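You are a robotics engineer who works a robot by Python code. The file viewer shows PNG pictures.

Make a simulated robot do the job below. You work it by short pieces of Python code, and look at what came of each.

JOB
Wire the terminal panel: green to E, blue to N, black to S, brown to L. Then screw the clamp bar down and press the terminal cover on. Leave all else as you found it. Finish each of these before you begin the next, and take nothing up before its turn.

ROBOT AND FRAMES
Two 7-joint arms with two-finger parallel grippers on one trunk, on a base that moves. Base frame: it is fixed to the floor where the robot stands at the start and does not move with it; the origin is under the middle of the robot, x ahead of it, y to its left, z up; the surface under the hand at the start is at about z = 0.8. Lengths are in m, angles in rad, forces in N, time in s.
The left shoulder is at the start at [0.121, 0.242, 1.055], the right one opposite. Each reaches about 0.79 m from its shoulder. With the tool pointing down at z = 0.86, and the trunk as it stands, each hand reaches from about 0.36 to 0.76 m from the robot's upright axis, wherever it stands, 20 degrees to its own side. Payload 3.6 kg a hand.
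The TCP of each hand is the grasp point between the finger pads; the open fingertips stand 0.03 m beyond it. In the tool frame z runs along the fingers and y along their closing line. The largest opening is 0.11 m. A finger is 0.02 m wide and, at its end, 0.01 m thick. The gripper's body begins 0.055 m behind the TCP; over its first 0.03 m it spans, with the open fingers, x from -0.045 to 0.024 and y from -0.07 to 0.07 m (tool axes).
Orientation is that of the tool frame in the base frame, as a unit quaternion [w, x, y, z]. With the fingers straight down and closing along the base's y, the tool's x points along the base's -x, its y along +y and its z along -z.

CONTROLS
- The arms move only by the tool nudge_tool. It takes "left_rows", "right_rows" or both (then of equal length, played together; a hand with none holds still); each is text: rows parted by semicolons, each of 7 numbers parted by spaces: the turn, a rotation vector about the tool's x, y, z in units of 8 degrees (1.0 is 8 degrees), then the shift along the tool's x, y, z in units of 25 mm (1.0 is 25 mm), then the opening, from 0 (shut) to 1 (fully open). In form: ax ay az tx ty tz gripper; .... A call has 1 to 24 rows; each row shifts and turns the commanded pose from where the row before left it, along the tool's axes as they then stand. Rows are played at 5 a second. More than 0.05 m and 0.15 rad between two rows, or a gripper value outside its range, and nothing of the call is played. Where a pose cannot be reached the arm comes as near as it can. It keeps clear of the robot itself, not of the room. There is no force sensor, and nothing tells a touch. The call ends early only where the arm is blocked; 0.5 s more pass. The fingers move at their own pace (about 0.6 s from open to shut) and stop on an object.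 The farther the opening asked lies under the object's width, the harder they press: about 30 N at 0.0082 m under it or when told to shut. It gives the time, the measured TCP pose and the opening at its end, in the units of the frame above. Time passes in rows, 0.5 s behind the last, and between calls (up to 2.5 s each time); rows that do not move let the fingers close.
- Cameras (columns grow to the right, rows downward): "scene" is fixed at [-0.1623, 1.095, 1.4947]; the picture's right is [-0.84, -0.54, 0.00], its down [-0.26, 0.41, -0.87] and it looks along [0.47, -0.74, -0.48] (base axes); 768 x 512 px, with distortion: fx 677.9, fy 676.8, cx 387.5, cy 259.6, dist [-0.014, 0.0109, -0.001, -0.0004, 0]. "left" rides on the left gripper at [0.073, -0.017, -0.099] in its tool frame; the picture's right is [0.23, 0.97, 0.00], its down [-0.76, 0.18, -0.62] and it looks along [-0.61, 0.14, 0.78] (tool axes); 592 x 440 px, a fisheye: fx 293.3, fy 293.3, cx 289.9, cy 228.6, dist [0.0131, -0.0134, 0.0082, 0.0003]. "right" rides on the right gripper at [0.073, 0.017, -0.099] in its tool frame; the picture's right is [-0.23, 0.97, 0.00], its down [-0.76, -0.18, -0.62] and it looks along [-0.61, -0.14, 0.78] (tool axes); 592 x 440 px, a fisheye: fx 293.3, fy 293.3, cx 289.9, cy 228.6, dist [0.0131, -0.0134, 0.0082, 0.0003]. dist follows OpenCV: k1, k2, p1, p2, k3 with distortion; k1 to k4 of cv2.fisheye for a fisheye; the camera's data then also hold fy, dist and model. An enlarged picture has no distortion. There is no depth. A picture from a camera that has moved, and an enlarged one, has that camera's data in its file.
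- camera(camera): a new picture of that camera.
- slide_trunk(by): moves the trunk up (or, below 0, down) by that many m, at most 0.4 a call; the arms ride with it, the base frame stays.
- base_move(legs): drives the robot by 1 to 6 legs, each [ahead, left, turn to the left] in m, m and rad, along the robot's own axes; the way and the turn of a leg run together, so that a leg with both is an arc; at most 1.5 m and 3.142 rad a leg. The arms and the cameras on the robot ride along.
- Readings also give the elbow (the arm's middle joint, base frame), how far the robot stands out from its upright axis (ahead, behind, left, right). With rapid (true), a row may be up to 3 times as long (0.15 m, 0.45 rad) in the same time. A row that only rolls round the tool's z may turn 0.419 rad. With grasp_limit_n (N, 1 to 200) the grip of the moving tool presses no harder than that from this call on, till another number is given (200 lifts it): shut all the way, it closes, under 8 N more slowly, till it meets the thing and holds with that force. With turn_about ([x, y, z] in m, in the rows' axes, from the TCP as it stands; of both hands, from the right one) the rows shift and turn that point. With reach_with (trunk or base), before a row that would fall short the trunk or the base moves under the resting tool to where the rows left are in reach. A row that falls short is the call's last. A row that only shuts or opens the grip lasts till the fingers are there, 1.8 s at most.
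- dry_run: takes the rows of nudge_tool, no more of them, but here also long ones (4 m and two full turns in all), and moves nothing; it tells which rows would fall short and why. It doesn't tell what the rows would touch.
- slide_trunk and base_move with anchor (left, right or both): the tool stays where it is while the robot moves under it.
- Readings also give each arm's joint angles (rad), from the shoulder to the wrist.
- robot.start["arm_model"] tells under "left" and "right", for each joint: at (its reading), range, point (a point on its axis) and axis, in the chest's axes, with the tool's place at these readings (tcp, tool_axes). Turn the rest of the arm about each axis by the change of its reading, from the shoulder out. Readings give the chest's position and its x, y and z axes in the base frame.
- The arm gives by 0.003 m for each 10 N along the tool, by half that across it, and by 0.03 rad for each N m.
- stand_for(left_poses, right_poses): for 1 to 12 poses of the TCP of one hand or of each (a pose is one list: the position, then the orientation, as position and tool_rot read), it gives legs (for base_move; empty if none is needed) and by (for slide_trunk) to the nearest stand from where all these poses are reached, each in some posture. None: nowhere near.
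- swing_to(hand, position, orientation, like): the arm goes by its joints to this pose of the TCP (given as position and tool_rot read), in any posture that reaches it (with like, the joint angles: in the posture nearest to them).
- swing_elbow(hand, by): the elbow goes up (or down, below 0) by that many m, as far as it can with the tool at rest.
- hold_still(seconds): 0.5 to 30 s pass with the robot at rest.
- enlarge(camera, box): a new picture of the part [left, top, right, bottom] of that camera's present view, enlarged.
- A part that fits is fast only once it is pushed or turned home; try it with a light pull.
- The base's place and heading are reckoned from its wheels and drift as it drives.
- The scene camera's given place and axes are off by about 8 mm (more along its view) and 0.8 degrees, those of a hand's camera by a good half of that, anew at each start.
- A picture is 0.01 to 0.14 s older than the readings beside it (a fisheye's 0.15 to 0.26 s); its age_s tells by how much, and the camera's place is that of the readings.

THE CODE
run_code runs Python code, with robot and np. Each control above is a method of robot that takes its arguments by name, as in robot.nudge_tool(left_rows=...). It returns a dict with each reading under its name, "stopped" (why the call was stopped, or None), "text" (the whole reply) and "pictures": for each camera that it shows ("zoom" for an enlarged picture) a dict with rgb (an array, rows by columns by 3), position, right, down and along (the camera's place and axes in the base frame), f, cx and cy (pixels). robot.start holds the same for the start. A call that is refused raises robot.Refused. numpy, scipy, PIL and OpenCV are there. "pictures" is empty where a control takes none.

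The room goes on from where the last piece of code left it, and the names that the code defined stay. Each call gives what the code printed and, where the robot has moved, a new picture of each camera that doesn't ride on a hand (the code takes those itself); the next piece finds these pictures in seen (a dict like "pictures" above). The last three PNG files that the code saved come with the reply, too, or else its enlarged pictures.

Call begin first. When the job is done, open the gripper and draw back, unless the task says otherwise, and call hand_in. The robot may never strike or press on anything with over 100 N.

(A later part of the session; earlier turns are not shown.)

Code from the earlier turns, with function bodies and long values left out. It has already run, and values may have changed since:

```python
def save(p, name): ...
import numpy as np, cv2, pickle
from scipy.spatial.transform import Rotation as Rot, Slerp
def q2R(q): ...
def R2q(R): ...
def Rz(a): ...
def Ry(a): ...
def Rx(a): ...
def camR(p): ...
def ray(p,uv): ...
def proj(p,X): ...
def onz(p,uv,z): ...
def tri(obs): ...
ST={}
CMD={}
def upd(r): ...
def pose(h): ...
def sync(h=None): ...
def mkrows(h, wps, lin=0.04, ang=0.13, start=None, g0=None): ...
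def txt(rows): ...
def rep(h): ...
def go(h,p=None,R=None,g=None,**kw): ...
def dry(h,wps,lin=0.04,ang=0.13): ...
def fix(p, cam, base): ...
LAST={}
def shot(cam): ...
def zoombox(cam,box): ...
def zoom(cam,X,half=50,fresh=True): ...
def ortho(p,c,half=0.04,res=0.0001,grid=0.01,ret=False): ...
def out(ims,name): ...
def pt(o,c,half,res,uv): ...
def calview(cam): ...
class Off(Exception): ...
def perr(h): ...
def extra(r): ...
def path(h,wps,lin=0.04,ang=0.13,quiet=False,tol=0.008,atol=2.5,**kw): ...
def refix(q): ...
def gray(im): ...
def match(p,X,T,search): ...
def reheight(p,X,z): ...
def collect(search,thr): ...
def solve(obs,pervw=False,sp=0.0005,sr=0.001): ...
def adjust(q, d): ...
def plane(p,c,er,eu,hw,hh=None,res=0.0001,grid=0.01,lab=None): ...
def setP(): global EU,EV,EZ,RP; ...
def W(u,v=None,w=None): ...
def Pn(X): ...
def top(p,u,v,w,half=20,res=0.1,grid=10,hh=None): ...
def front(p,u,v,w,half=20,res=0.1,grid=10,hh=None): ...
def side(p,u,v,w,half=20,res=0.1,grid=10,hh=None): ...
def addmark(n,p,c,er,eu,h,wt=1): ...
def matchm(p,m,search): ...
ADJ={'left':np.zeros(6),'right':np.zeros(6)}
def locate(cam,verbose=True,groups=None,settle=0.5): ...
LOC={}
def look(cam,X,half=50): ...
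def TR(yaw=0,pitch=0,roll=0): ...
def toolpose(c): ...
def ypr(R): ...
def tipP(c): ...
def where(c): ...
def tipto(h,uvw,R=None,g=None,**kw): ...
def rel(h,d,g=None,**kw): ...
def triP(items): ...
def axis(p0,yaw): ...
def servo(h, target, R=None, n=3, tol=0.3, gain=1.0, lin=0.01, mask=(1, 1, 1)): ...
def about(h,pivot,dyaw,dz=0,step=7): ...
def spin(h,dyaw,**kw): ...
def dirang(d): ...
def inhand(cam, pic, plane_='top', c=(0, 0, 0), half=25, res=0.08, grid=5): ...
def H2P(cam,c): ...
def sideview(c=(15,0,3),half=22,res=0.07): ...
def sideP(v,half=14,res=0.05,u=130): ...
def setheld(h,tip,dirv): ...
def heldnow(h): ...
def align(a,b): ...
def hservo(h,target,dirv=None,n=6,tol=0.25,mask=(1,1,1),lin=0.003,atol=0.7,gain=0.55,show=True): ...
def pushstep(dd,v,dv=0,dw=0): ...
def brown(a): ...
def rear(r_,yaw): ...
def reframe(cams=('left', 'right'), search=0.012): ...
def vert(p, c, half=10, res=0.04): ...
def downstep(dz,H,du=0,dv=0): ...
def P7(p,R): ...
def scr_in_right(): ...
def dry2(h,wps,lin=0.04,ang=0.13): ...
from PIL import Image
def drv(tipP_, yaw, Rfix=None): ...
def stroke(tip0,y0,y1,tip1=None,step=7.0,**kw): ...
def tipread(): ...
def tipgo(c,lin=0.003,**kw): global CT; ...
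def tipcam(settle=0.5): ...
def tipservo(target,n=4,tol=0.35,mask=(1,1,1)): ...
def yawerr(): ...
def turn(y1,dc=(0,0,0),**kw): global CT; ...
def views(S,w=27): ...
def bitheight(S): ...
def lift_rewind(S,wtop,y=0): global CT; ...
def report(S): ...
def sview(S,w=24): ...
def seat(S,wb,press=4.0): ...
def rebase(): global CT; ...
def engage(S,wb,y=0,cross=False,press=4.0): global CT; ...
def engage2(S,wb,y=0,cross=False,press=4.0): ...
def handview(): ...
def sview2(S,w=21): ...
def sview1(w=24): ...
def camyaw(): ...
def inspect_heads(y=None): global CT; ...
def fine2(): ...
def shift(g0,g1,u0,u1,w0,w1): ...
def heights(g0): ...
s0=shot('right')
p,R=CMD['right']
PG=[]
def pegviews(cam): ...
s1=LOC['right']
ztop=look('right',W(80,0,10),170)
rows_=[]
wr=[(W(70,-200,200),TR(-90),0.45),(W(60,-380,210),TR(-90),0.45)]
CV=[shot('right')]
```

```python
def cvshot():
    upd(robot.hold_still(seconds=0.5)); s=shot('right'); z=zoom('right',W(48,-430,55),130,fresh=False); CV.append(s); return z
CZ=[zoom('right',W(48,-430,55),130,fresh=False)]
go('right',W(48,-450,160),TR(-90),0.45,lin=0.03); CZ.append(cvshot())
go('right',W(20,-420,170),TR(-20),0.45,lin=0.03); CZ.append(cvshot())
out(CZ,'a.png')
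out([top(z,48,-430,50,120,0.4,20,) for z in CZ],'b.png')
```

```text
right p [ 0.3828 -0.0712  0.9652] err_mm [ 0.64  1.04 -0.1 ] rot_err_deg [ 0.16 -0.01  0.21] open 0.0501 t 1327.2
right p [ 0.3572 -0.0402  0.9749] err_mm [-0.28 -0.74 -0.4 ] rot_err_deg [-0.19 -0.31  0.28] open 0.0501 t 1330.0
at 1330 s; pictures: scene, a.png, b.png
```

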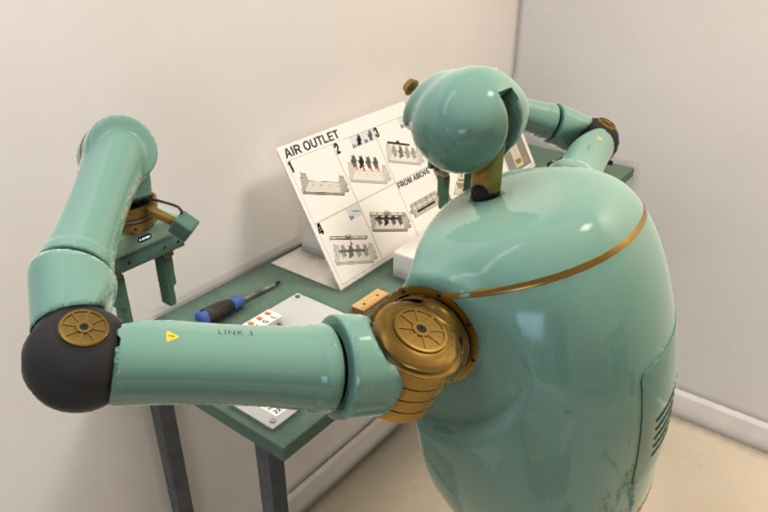

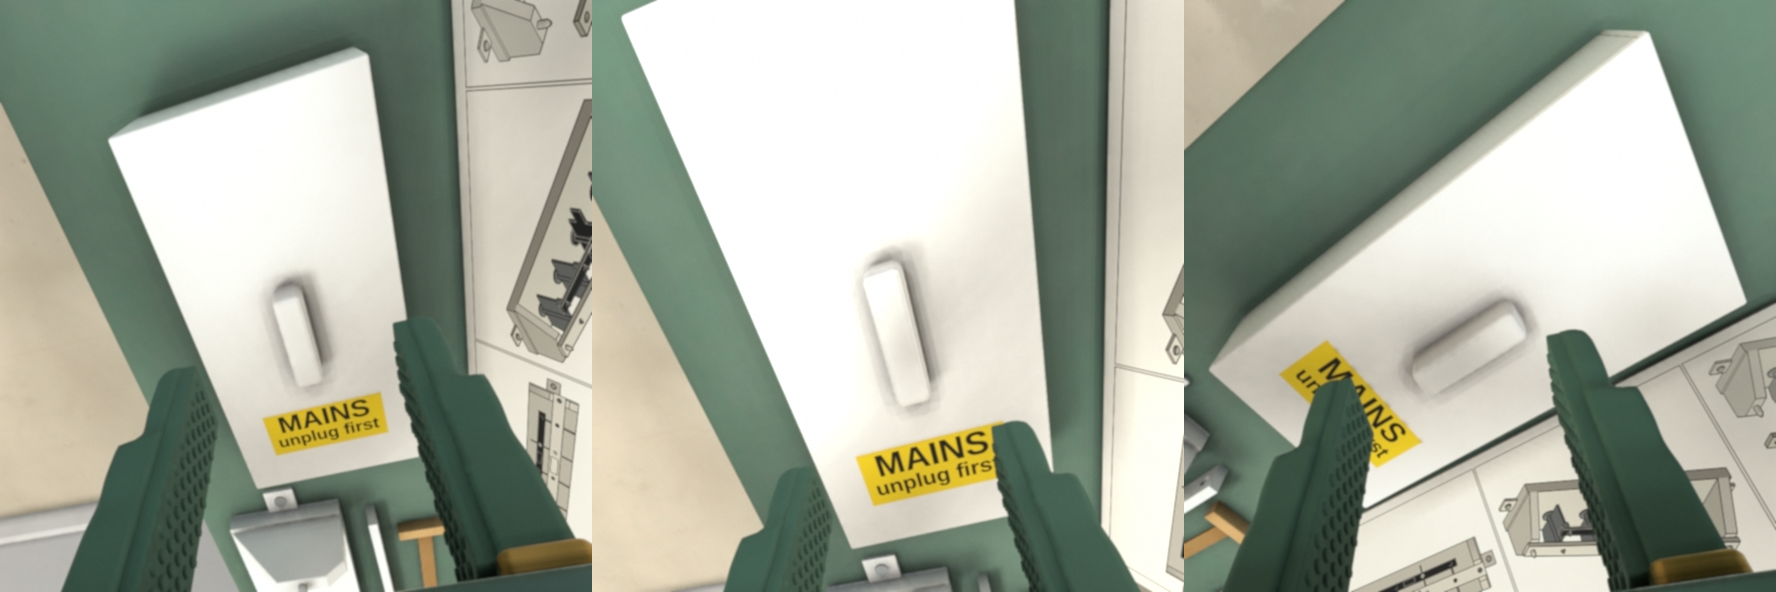

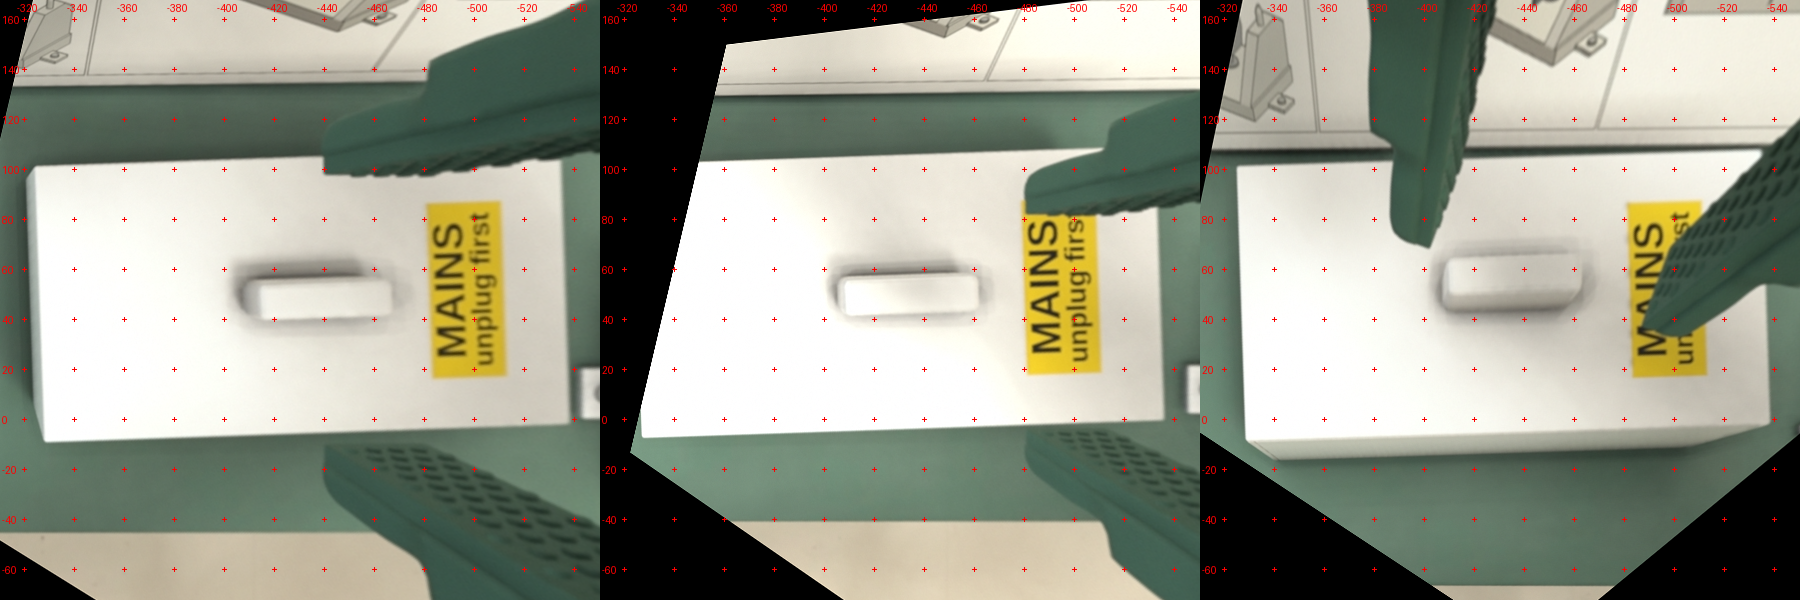

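```python
print('ridge',triP([(CZ[0],(48.3,-440.4,50)),(CZ[1],(50.2,-434.8,50)),(CZ[2],(58,-436,50))]))
print('label',triP([(CZ[0],(16.7,-483.5,50)),(CZ[1],(18.3,-481.3,50)),(CZ[2],(17,-483.3,50))]))
print('corner',triP([(CZ[0],(-8.7,-328,50)),(CZ[1],(-7,-327,50)),(CZ[2],(-8.3,-328.5,50))]))
print('corner',triP([(CZ[0],(-1.5,-538,50)),(CZ[1],(0,-536,50)),(CZ[2],(-1.5,-538.3,50))]))
wr=[(W(50,-431,150),TR(-88.2),0.35),(W(50,-431,83),TR(-88.2),0.35),(W(50,-431,170),TR(-88.2),0),(W(50,-250,180),TR(-130),0),(W(83.4,0,180),TR(-180),0),(W(83.4,0,80),TR(-180),0)]
print(dry2('right',wr))
```

```text
ridge (array([  50.43, -431.3 ,   65.69]), array([0.81, 1.44, 0.69]))
label (array([  17.27, -483.05,   49.34]), array([0.96, 1.44, 0.53]))
corner (array([  -8.06, -327.74,   49.48]), array([0.82, 1.22, 0.62]))
corner (array([  -1.27, -538.68,   48.48]), array([0.78, 1.25, 0.6 ]))
every row is in reach
True
at 1330 s; pictures: scene
```

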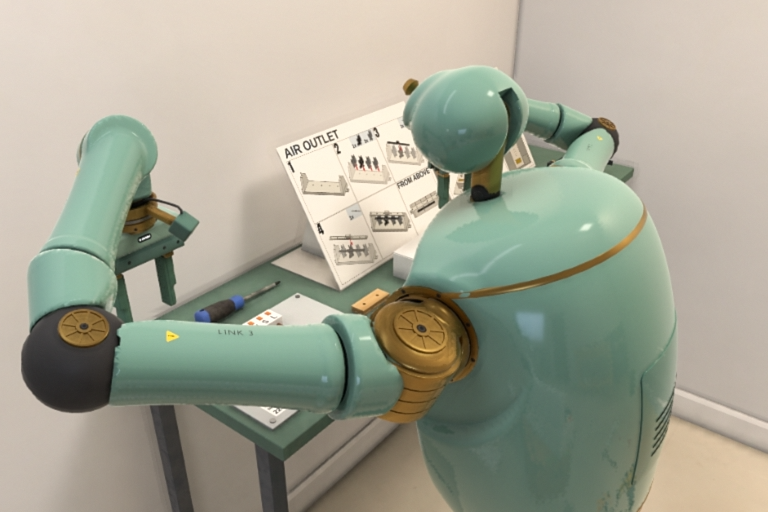

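```python
path('right',[(W(48,-431,150),TR(-88.2),0.35),(W(50.4,-431.3,104),TR(-88.2),0.35)],lin=0.02)
upd(robot.hold_still(seconds=0.5)); s=shot('right'); LOC['right']=s; ADJ['right']=np.zeros(6)
a=Pn(toolpose('right')[0]); hh=49.3-(a[2]-30); print(a,hh)
z=zoombox('right',[200,60,400,260])
out([inhand('right',z,'top',(0,0,hh+16.3),35,0.12,5),inhand('right',s,'top',(0,0,hh),120,0.4,20),s],'a.png')
```

```text
right p [ 0.388  -0.0541  0.9084] err_mm [ 1.48 -0.2  -0.9 ] rot_err_deg [-0.07  0.25  0.12] open 0.0388 t 1333.4
[  50.905  -433.2411  103.1426] -23.84256102955044
at 1334 s; pictures: scene, a.png
```

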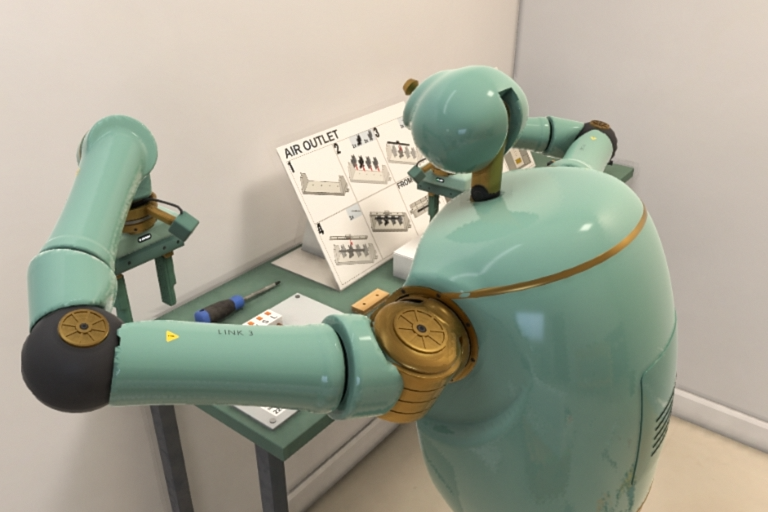

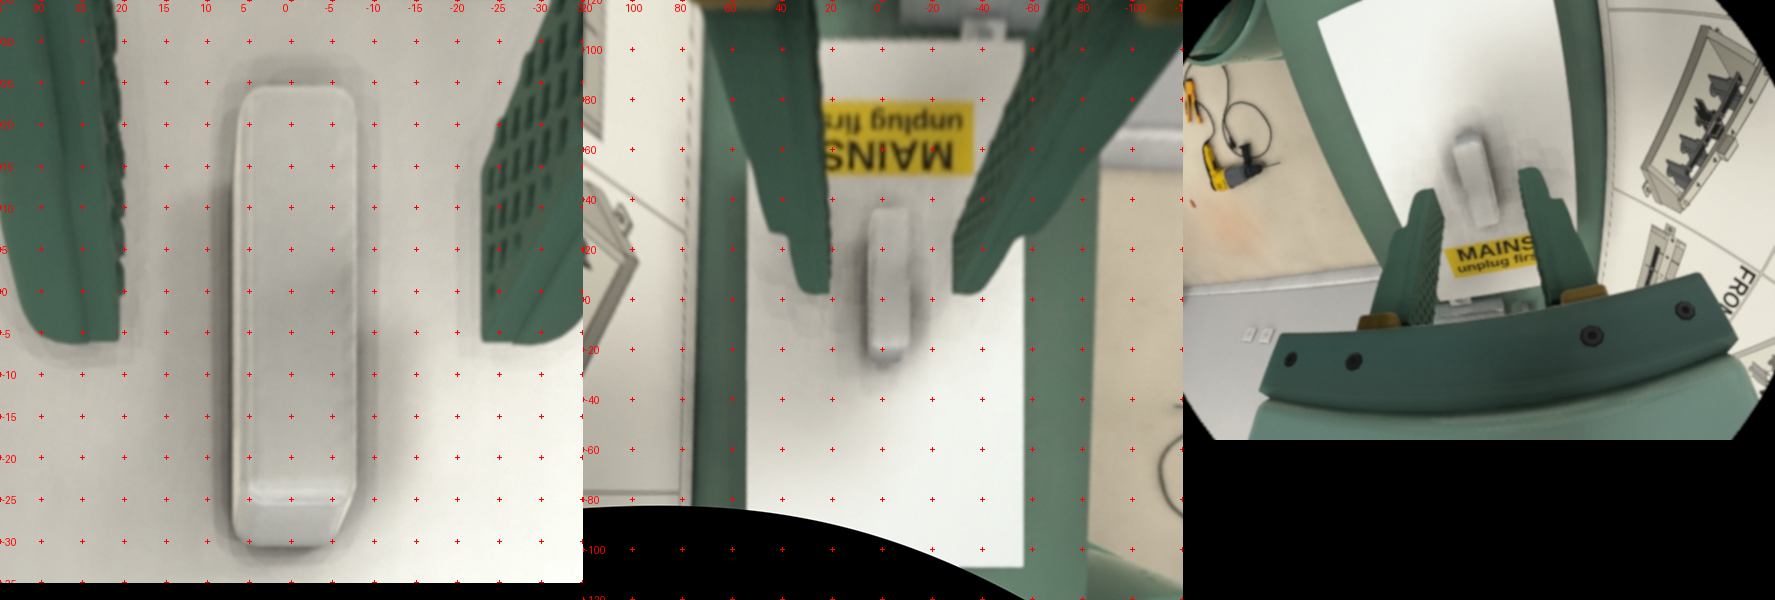

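```python
p,R=CMD['right']
go('right',p-R[:,1]*0.0009+R[:,0]*0.0012+[0,0,-0.0222],R,0.35,lin=0.006)
go('right',None,None,0.17)
go('right',None,None,0.0,grasp_limit_n=200)
upd(robot.hold_still(seconds=0.6)); s=shot('right'); LOC['right']=s
a=Pn(toolpose('right')[0]); hh=49.3-(a[2]-30); print(a,hh,ST['right_opening'])
z=zoombox('right',[200,80,400,280]); CVHELD0=s
out([inhand('right',z,'top',(0,0,hh+16.3),35,0.12,5),inhand('right',s,'top',(0,0,hh),120,0.4,20),s],'a.png')
```

```text
right p [ 0.3861 -0.0531  0.8874] err_mm [ 0.39 -0.46  0.3 ] rot_err_deg [-0.24  0.09  0.12] open 0.0388 t 1335.1
right p [ 0.3858 -0.0536  0.8869] err_mm [ 0.09 -0.96 -0.2 ] rot_err_deg [-0.08  0.08  0.12] open 0.0191 t 1335.7
right p [ 0.3856 -0.0542  0.887 ] err_mm [-0.11 -1.56 -0.1 ] rot_err_deg [-0.07  0.25  0.12] open 0.0131 t 1336.3
[  49.5195 -430.8171   80.9524] -1.6523789788400052 0.0131
at 1337 s; pictures: scene, a.png
```

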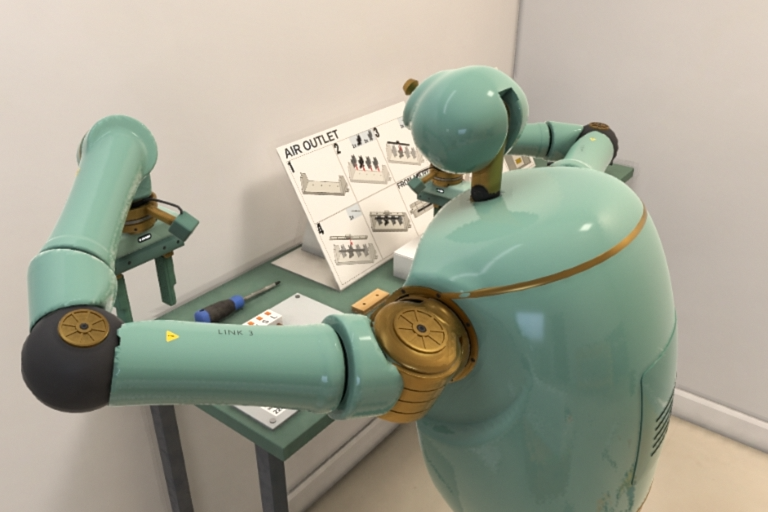

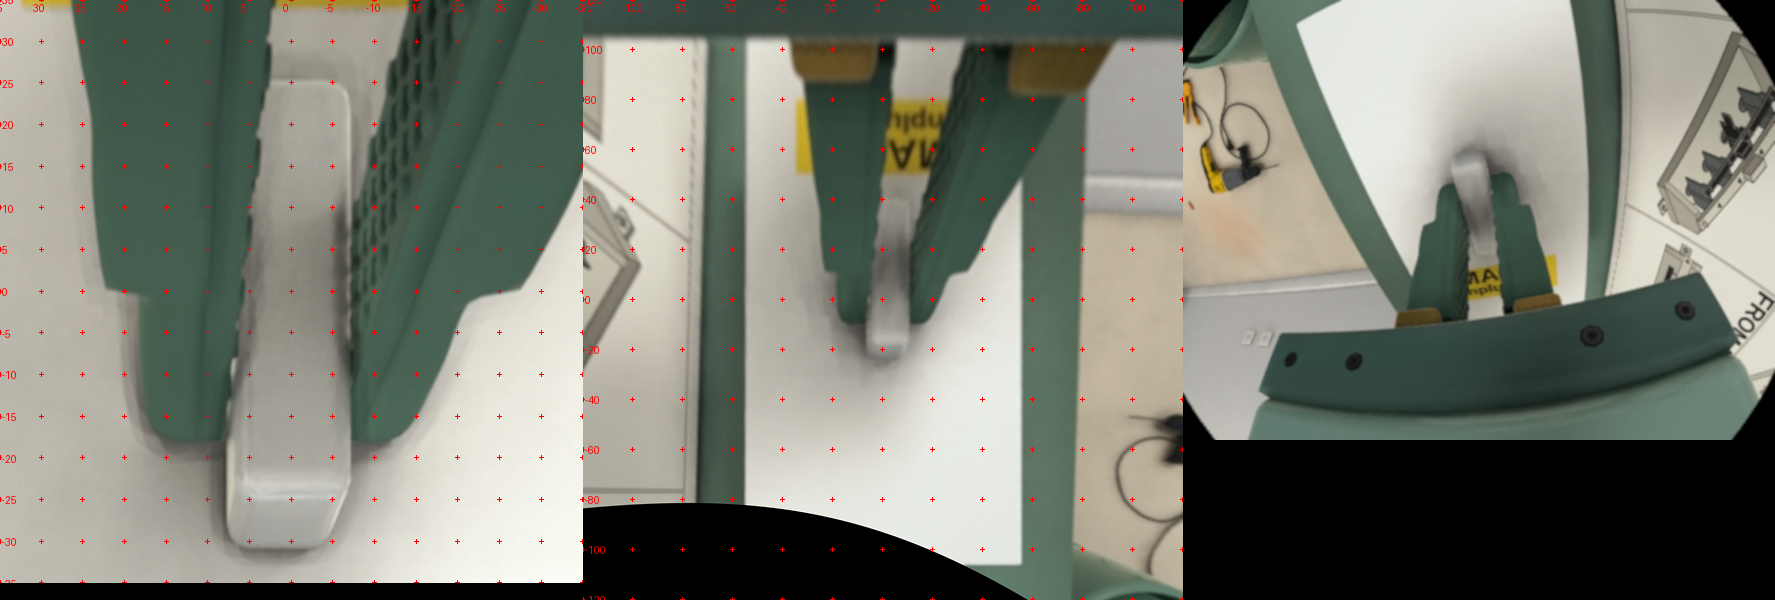

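```python
p,R=CMD['right']
go('right',p+[0,0,0.03],R,lin=0.008)
upd(robot.hold_still(seconds=0.5)); s=shot('right'); LOC['right']=s; print(ST['right_opening'])
im1=inhand('right',s,'top',(0,0,-1.65),120,0.4,20)
go('right',p+[0,0,0.10],R,lin=0.02)
path('right',[(W(45,-200,185),TR(-90),0),(W(50,-100,185),TR(-120),0),(W(83.4,0,185),TR(-180),0)],lin=0.025,ang=0.09)
upd(robot.hold_still(seconds=0.5)); s=shot('right'); LOC['right']=s; print(ST['right_opening'],ST['right_joint angles'])
sl=shot('left')
out([im1,inhand('right',s,'top',(0,0,-1.65),120,0.4,20)],'a.png'); out([s,sl],'b.png')
```

```text
right p [ 0.3864 -0.0535  0.9179] err_mm [ 0.69 -0.86  0.8 ] rot_err_deg [-0.07  0.25  0.12] open 0.0131 t 1338.1
0.0131
right p [ 0.3859 -0.0532  0.9869] err_mm [ 0.19 -0.56 -0.2 ] rot_err_deg [-0.23  0.25  0.12] open 0.0131 t 1339.8
right p [0.4648 0.3705 0.9888] err_mm [ 0.01 -1.02 -1.5 ] rot_err_deg [ 0.01  0.11 -0.02] open 0.0131 t 1346.1
0.0131 [2.058, 0.122, -1.408, 1.618, -2.115, 2.168, 0.878]
at 1347 s; pictures: scene, a.png, b.png
```

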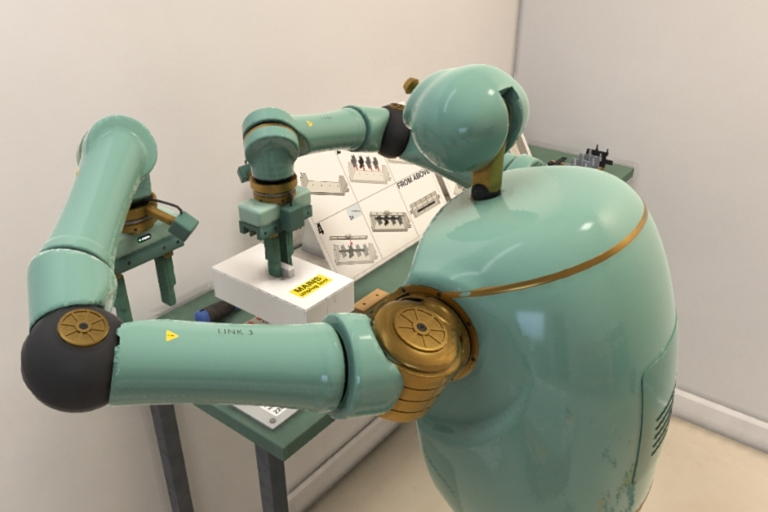

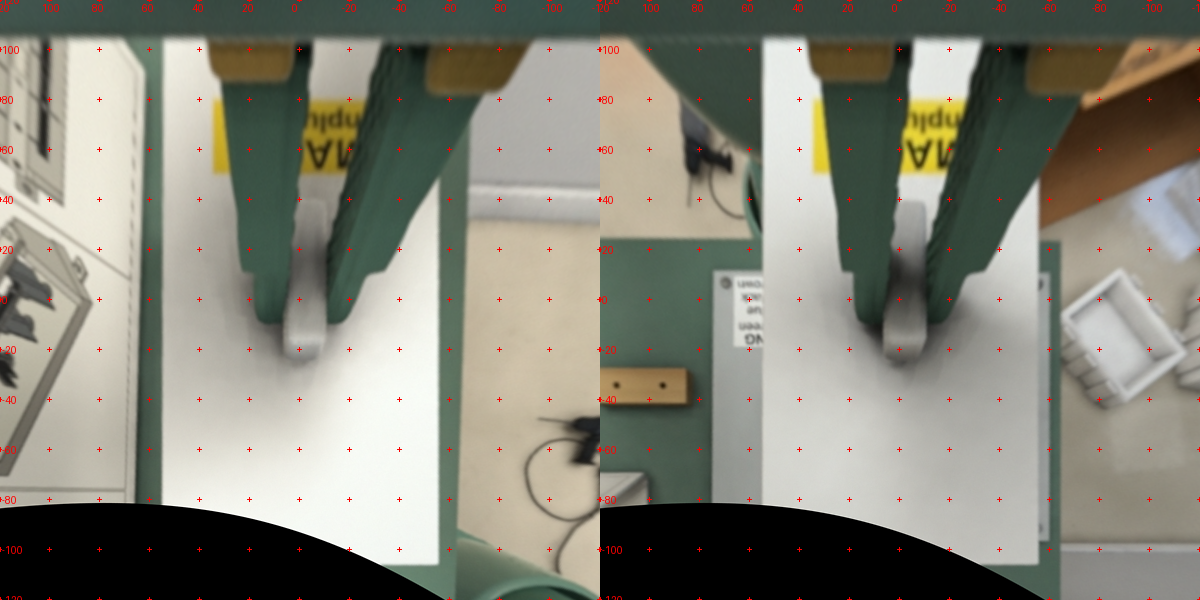

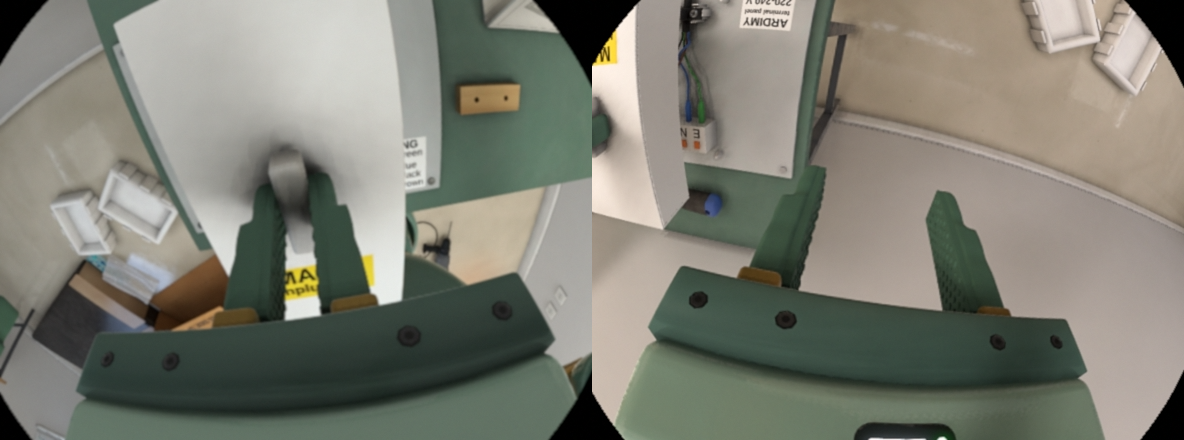

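```python
for nm,wl in dict(A=[(W(80,240,150),TR(-50,-15),0),(W(83,200,55),TR(-90,-40),0)],
                  B=[(W(60,230,150),TR(-35,0,-10),0),(W(30,205,75),TR(-45,-10,-20),0)],
                  C=[(W(60,230,150),TR(-35,-10),0),(W(20,200,55),TR(-70,-35),0)]).items():
    print(nm); dry2('left',wl)
```

```text
A
every row is in reach
B
every row is in reach
C
every row is in reach
at 1347 s; pictures: scene
```

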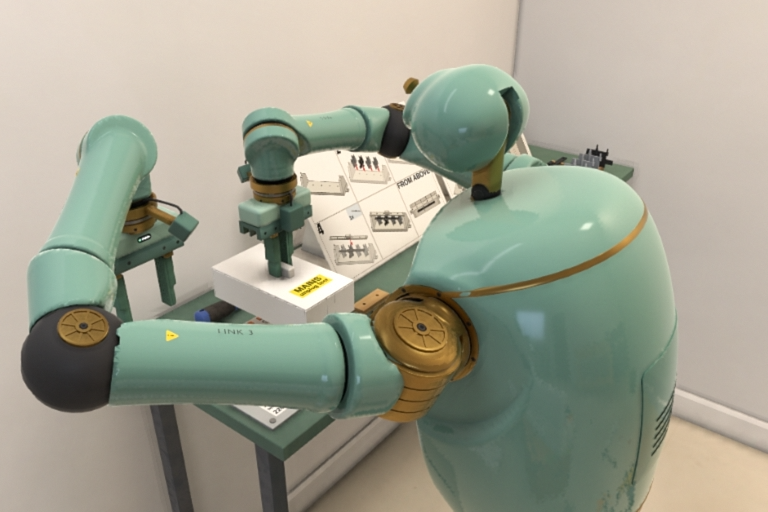

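```python
path('left',[(W(60,235,150),TR(-35,-10),0),(W(-5,205,75),TR(-62,-28),0)],lin=0.03)
locate('left'); print(Pn(LOC['left']['position']),Pn(np.array(ST['left_elbow'])))
z=look('left',W(40,30,70),130)
zs=robot.enlarge(camera='scene',box=[170,220,410,460])['pictures']['zoom']
out([LAST['left'],z],'a.png'); out(zs,'b.png')
```

```text
left p [0.3999 0.5847 0.8819] err_mm [1.41 0.01 1.6 ] rot_err_deg [ 0.04 -0.27 -0.12] open 0.0 t 1349.0
loc left ['A1', 'A2'] d [-0.95 -0.32 -0.33] [ 0.01 -0.02 -0.  ] rms 0.02
[-74.3266 298.4692 124.3619] [-254.5734  485.7659  231.3   ]
at 1349 s; pictures: scene, a.png, b.png
```

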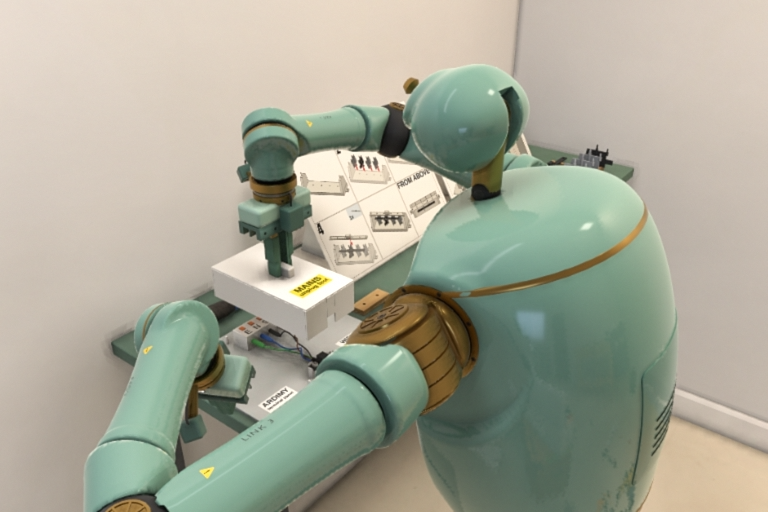

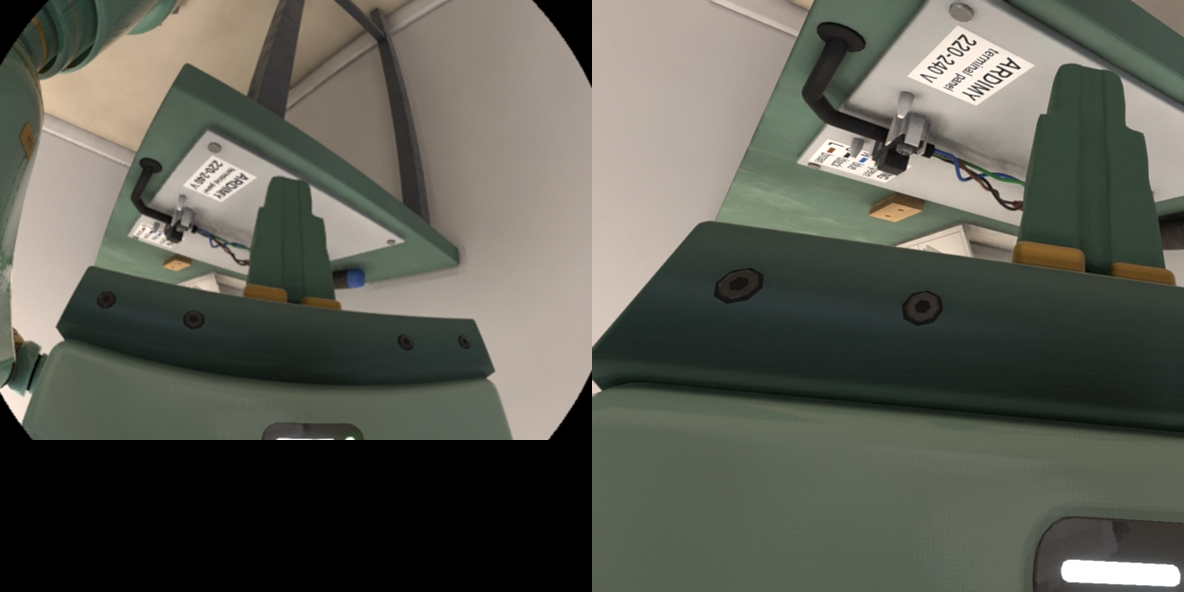

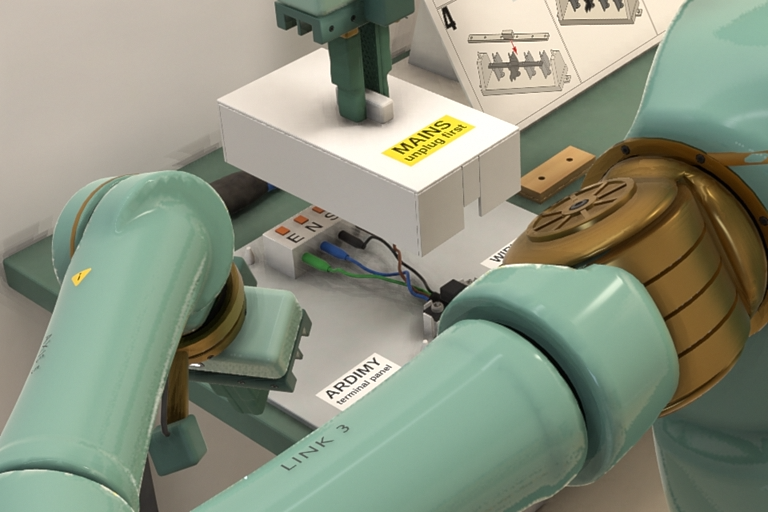

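```python
go('left',W(12,205,70),TR(-70,-33),0,lin=0.02)
go('right',W(83.0,0.4,130),TR(-180),lin=0.015)
locate('left'); print(Pn(LOC['left']['position']))
z=look('left',W(60,48,25),130)
locate('right',settle=0); print(Pn(toolpose('right')[0]), Pn(pose('right')[0]))
out([LAST['left'],z,LAST['right']],'a.png')
out([side(z,83,55,35,125,0.2,10,60)],'b.png')
```

```text
left p [0.4164 0.5825 0.875 ] err_mm [ 1.  -0.4 -0.3] rot_err_deg [ 0.07 -0.1  -0.02] open 0.0 t 1350.3
right p [0.4643 0.372  0.9337] err_mm [-0.14  0.04 -1.6 ] rot_err_deg [-0.24 -0.22  0.21] open 0.0131 t 1351.5
loc left ['A1', 'A2'] d [ 0.15 -0.57 -0.05] [0.01 0.   0.  ] rms 0.00
[-45.3529 311.9199 109.5326]
loc right ['W2'] d [-0.49  0.5   0.24] [-0.01 -0.01  0.  ] rms 0.00
[ 82.0692   0.4764 127.6955] [ 82.6389   0.6047 128.5   ]
at 1352 s; pictures: scene, a.png, b.png
```

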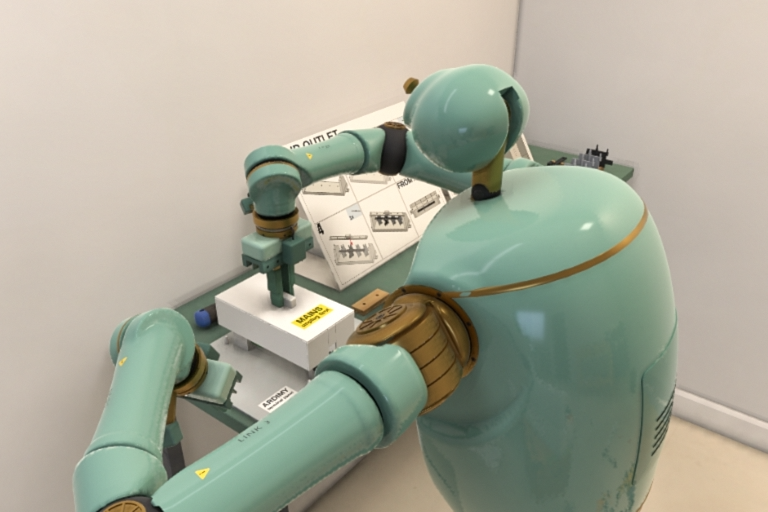

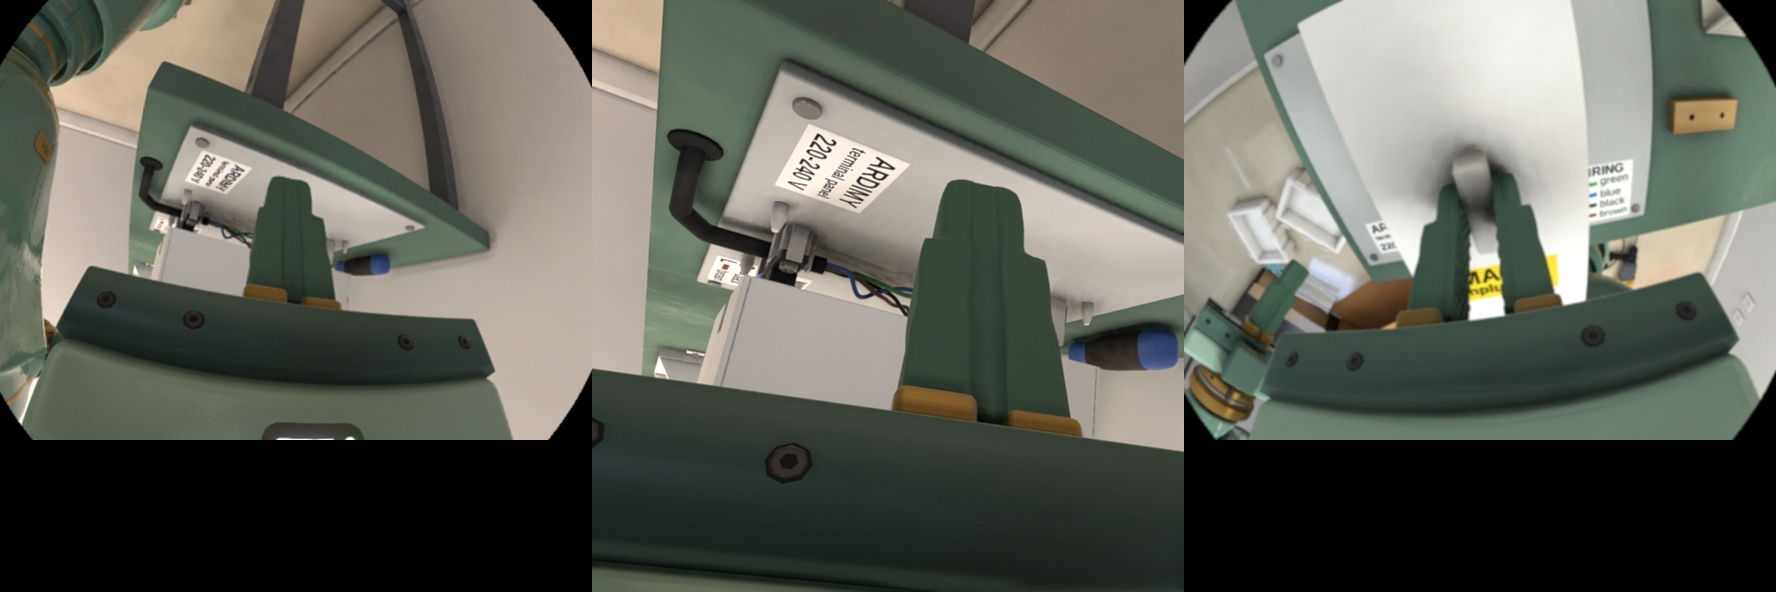

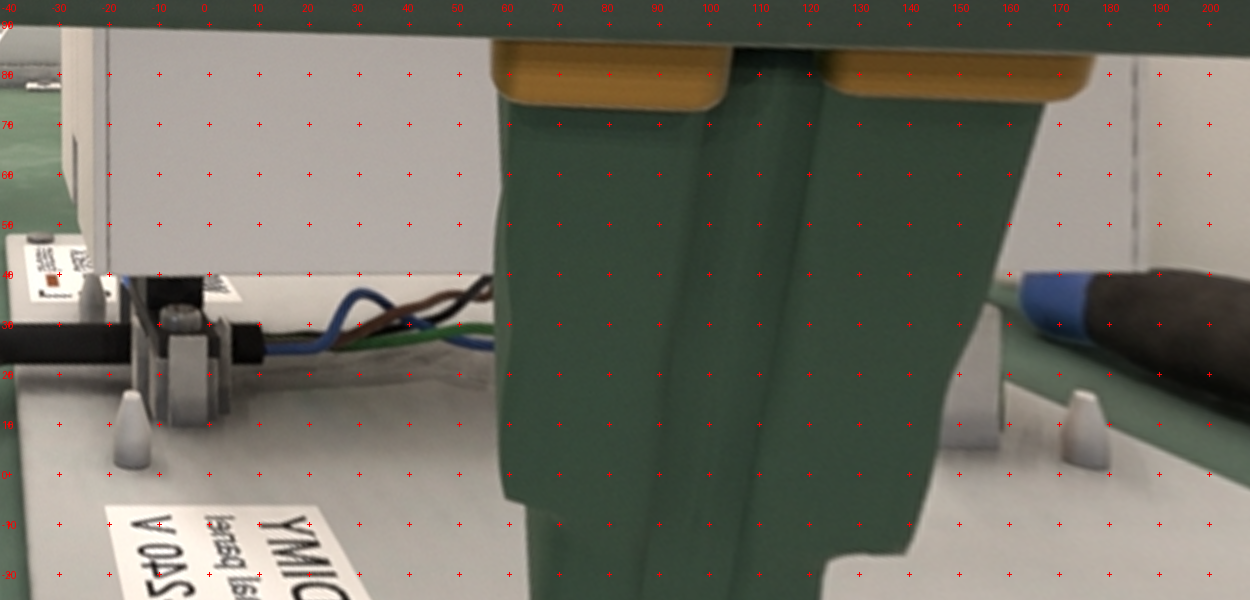

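```python
def edge_v(pic,u,v0,w,span=8,wid=6,res=0.1):
    im=plane(pic,W(u,v0,w),EV,EU,span*1e-3,wid*1e-3/2,res*1e-3,0).astype(float)
    pr=im.mean(0); g=np.linalg.norm(np.gradient(pr,axis=0),axis=1); g=np.convolve(g,np.ones(5)/5,'same')
    k=np.argmax(g); lo=max(0,k-12); hi=min(len(g),k+13); ww=np.clip(g[lo:hi]-0.5*g[k],0,None)
    return v0+((np.arange(lo,hi)*ww).sum()/ww.sum()-(len(g)-1)/2)*res
def coverright(verbose=True):
    locate('right',verbose=False); a=Pn(toolpose('right')[0]); wt=a[2]-31.65
    zs=[adjust(zoombox('right',b),ADJ['right']) for b in ([60,0,280,220],[330,0,550,220])]
    res={}
    for u in (175,140,110,80):
        l=edge_v(zs[0],u,55.2,wt); r=edge_v(zs[1],u,-55.2,wt); res[u]=(l,r)
        if verbose: print('cover u',u,'%.2f %.2f c %.2f w %.2f'%(l,r,(l+r)/2,l-r))
    return zs,res,a
zs,res,a=coverright()
for u in (185,140,90,40):
    l=edge_v(zs[0],u,150,0); r=edge_v(zs[1],u,-150,0); print('panel u',u,'%.2f %.2f c %.2f'%(l,r,(l+r)/2))
out([top(zs[0],90,125,0,125,0.3,20),top(zs[1],90,-125,0,125,0.3,20)],'a.png'); print(a)
```

```text
cover u 175 55.81 -54.75 c 0.53 w 110.56
cover u 140 55.59 -54.78 c 0.41 w 110.37
cover u 110 55.42 -54.79 c 0.32 w 110.21
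cover u 80 55.28 -62.15 c -3.44 w 117.43
panel u 185 149.40 -150.25 c -0.43
panel u 140 149.47 -150.16 c -0.35
panel u 90 149.52 -150.09 c -0.28
panel u 40 149.60 -150.01 c -0.21
[ 81.9945   0.5151 127.7444]
at 1352 s; pictures: scene, a.png
```

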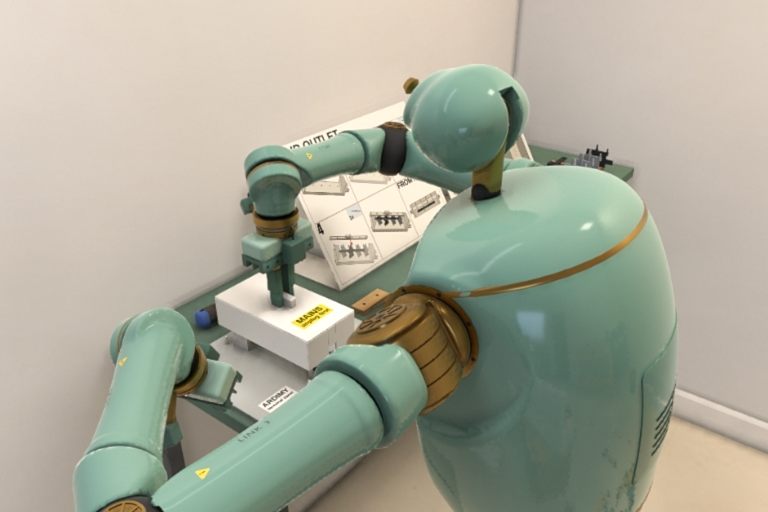

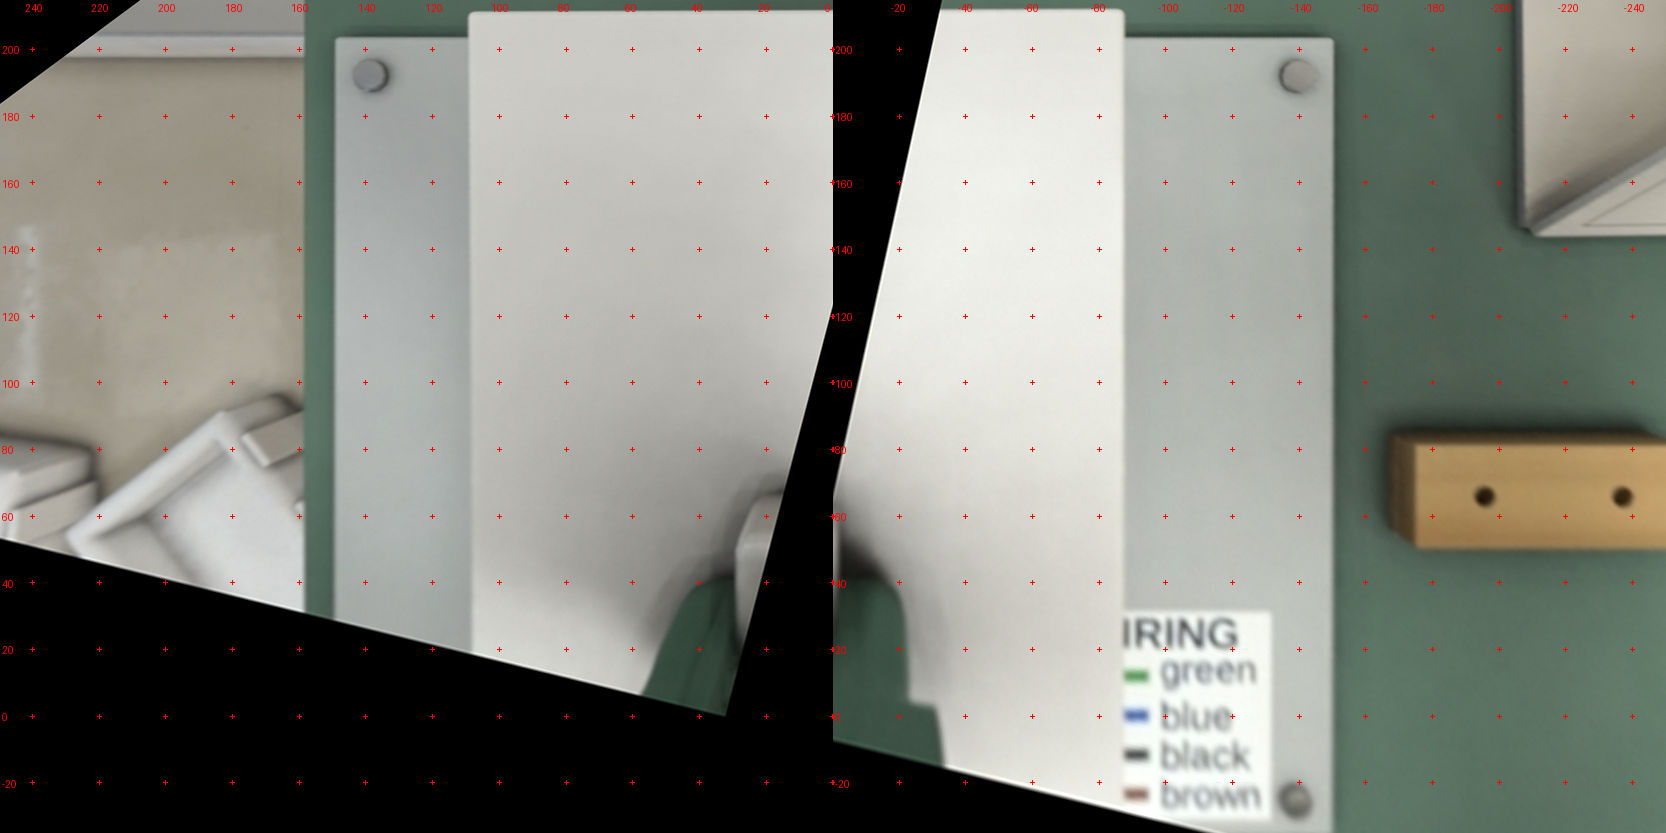

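```python
p,R=CMD['right']
go('right',p+RP@np.array([0.9,-0.45,-23.0])*1e-3,Rz(-0.3)@R,lin=0.006)
def coverleft():
    locate('left',verbose=False,settle=0)
    z1=look('left',W(-15,52,15),30); z2=look('left',W(182,52,15),26)
    return [side(z1,-12,55,18,20,0.08,5),side(z2,178,55,18,20,0.08,5)]
def covercheck():
    zs,res,a=coverright(False)
    cc=[(u,np.mean(res[u])) for u in (175,140,110)]
    pc=[(u,(edge_v(zs[0],u,150,0)+edge_v(zs[1],u,-150,0))/2) for u in (185,140,90,60)]
    f1=np.polyfit(*np.array(cc).T,1); f2=np.polyfit(*np.array(pc).T,1); f=f1-f2
    print('tcp',a.round(2),'v off %.2f yaw %.2f'%(np.polyval(f,83.4),np.degrees(f[0])),'cmd-act',(Pn(CMD['right'][0])-a).round(2),ST['right_opening'])
covercheck(); out(coverleft(),'a.png')
```

```text
right p [0.4667 0.3719 0.91  ] err_mm [ 1.41  0.48 -2.3 ] rot_err_deg [-0.35 -0.1  -0.07] open 0.0131 t 1353.7
tcp [ 83.14  -0.16 103.68] v off -0.51 yaw -0.19 cmd-act [0.76 0.11 3.32] 0.0131
at 1354 s; pictures: scene, a.png
```

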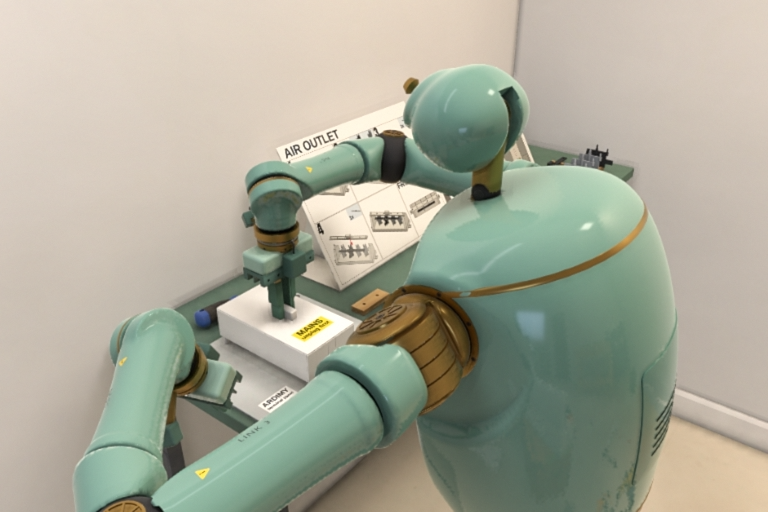

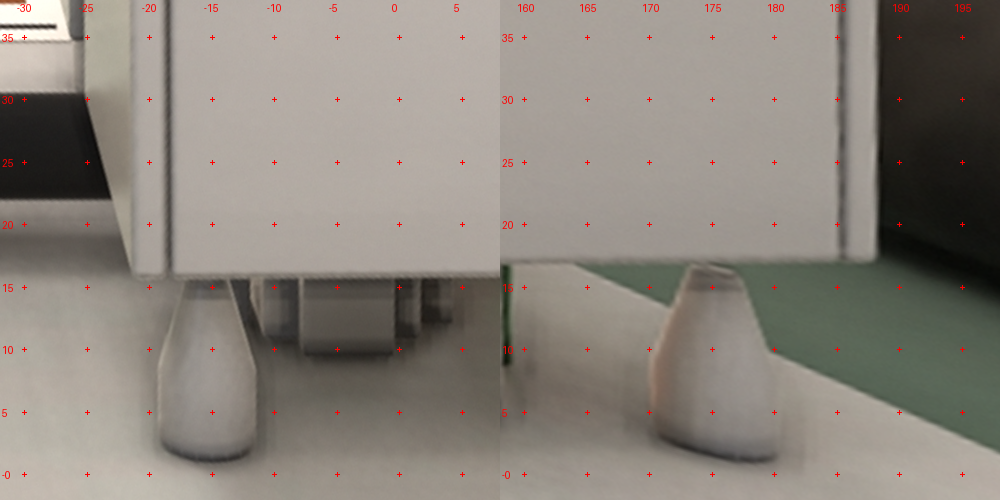

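```python
p,R=CMD['right']
Q=Rot.from_rotvec(EV*np.radians(0.25)).as_matrix()@Rz(0.08)
go('right',p+RP@np.array([0.35,0.45,-4.0])*1e-3,Q@R,lin=0.002,quiet=True); covercheck()
ims=[np.hstack(coverleft())]
for i in range(3):
    p,R=CMD['right']; go('right',p+[0,0,-0.003],R,lin=0.0015,quiet=True); covercheck()
ims.append(np.hstack(coverleft()))
Image.fromarray(np.vstack(ims)).save('a.png')
```

```text
tcp [ 83.75   0.19 100.85] v off 0.31 yaw -0.22 cmd-act [0.5  0.21 2.15] 0.0131
tcp [83.39 -0.28 97.96] v off -2.14 yaw 1.19 cmd-act [0.86 0.68 2.04] 0.0131
tcp [83.01  0.21 94.59] v off -1.56 yaw 1.20 cmd-act [1.24 0.19 2.41] 0.0131
tcp [83.19  0.16 91.19] v off 0.18 yaw -0.22 cmd-act [1.06 0.24 2.81] 0.0131
at 1359 s; pictures: scene, a.png
```

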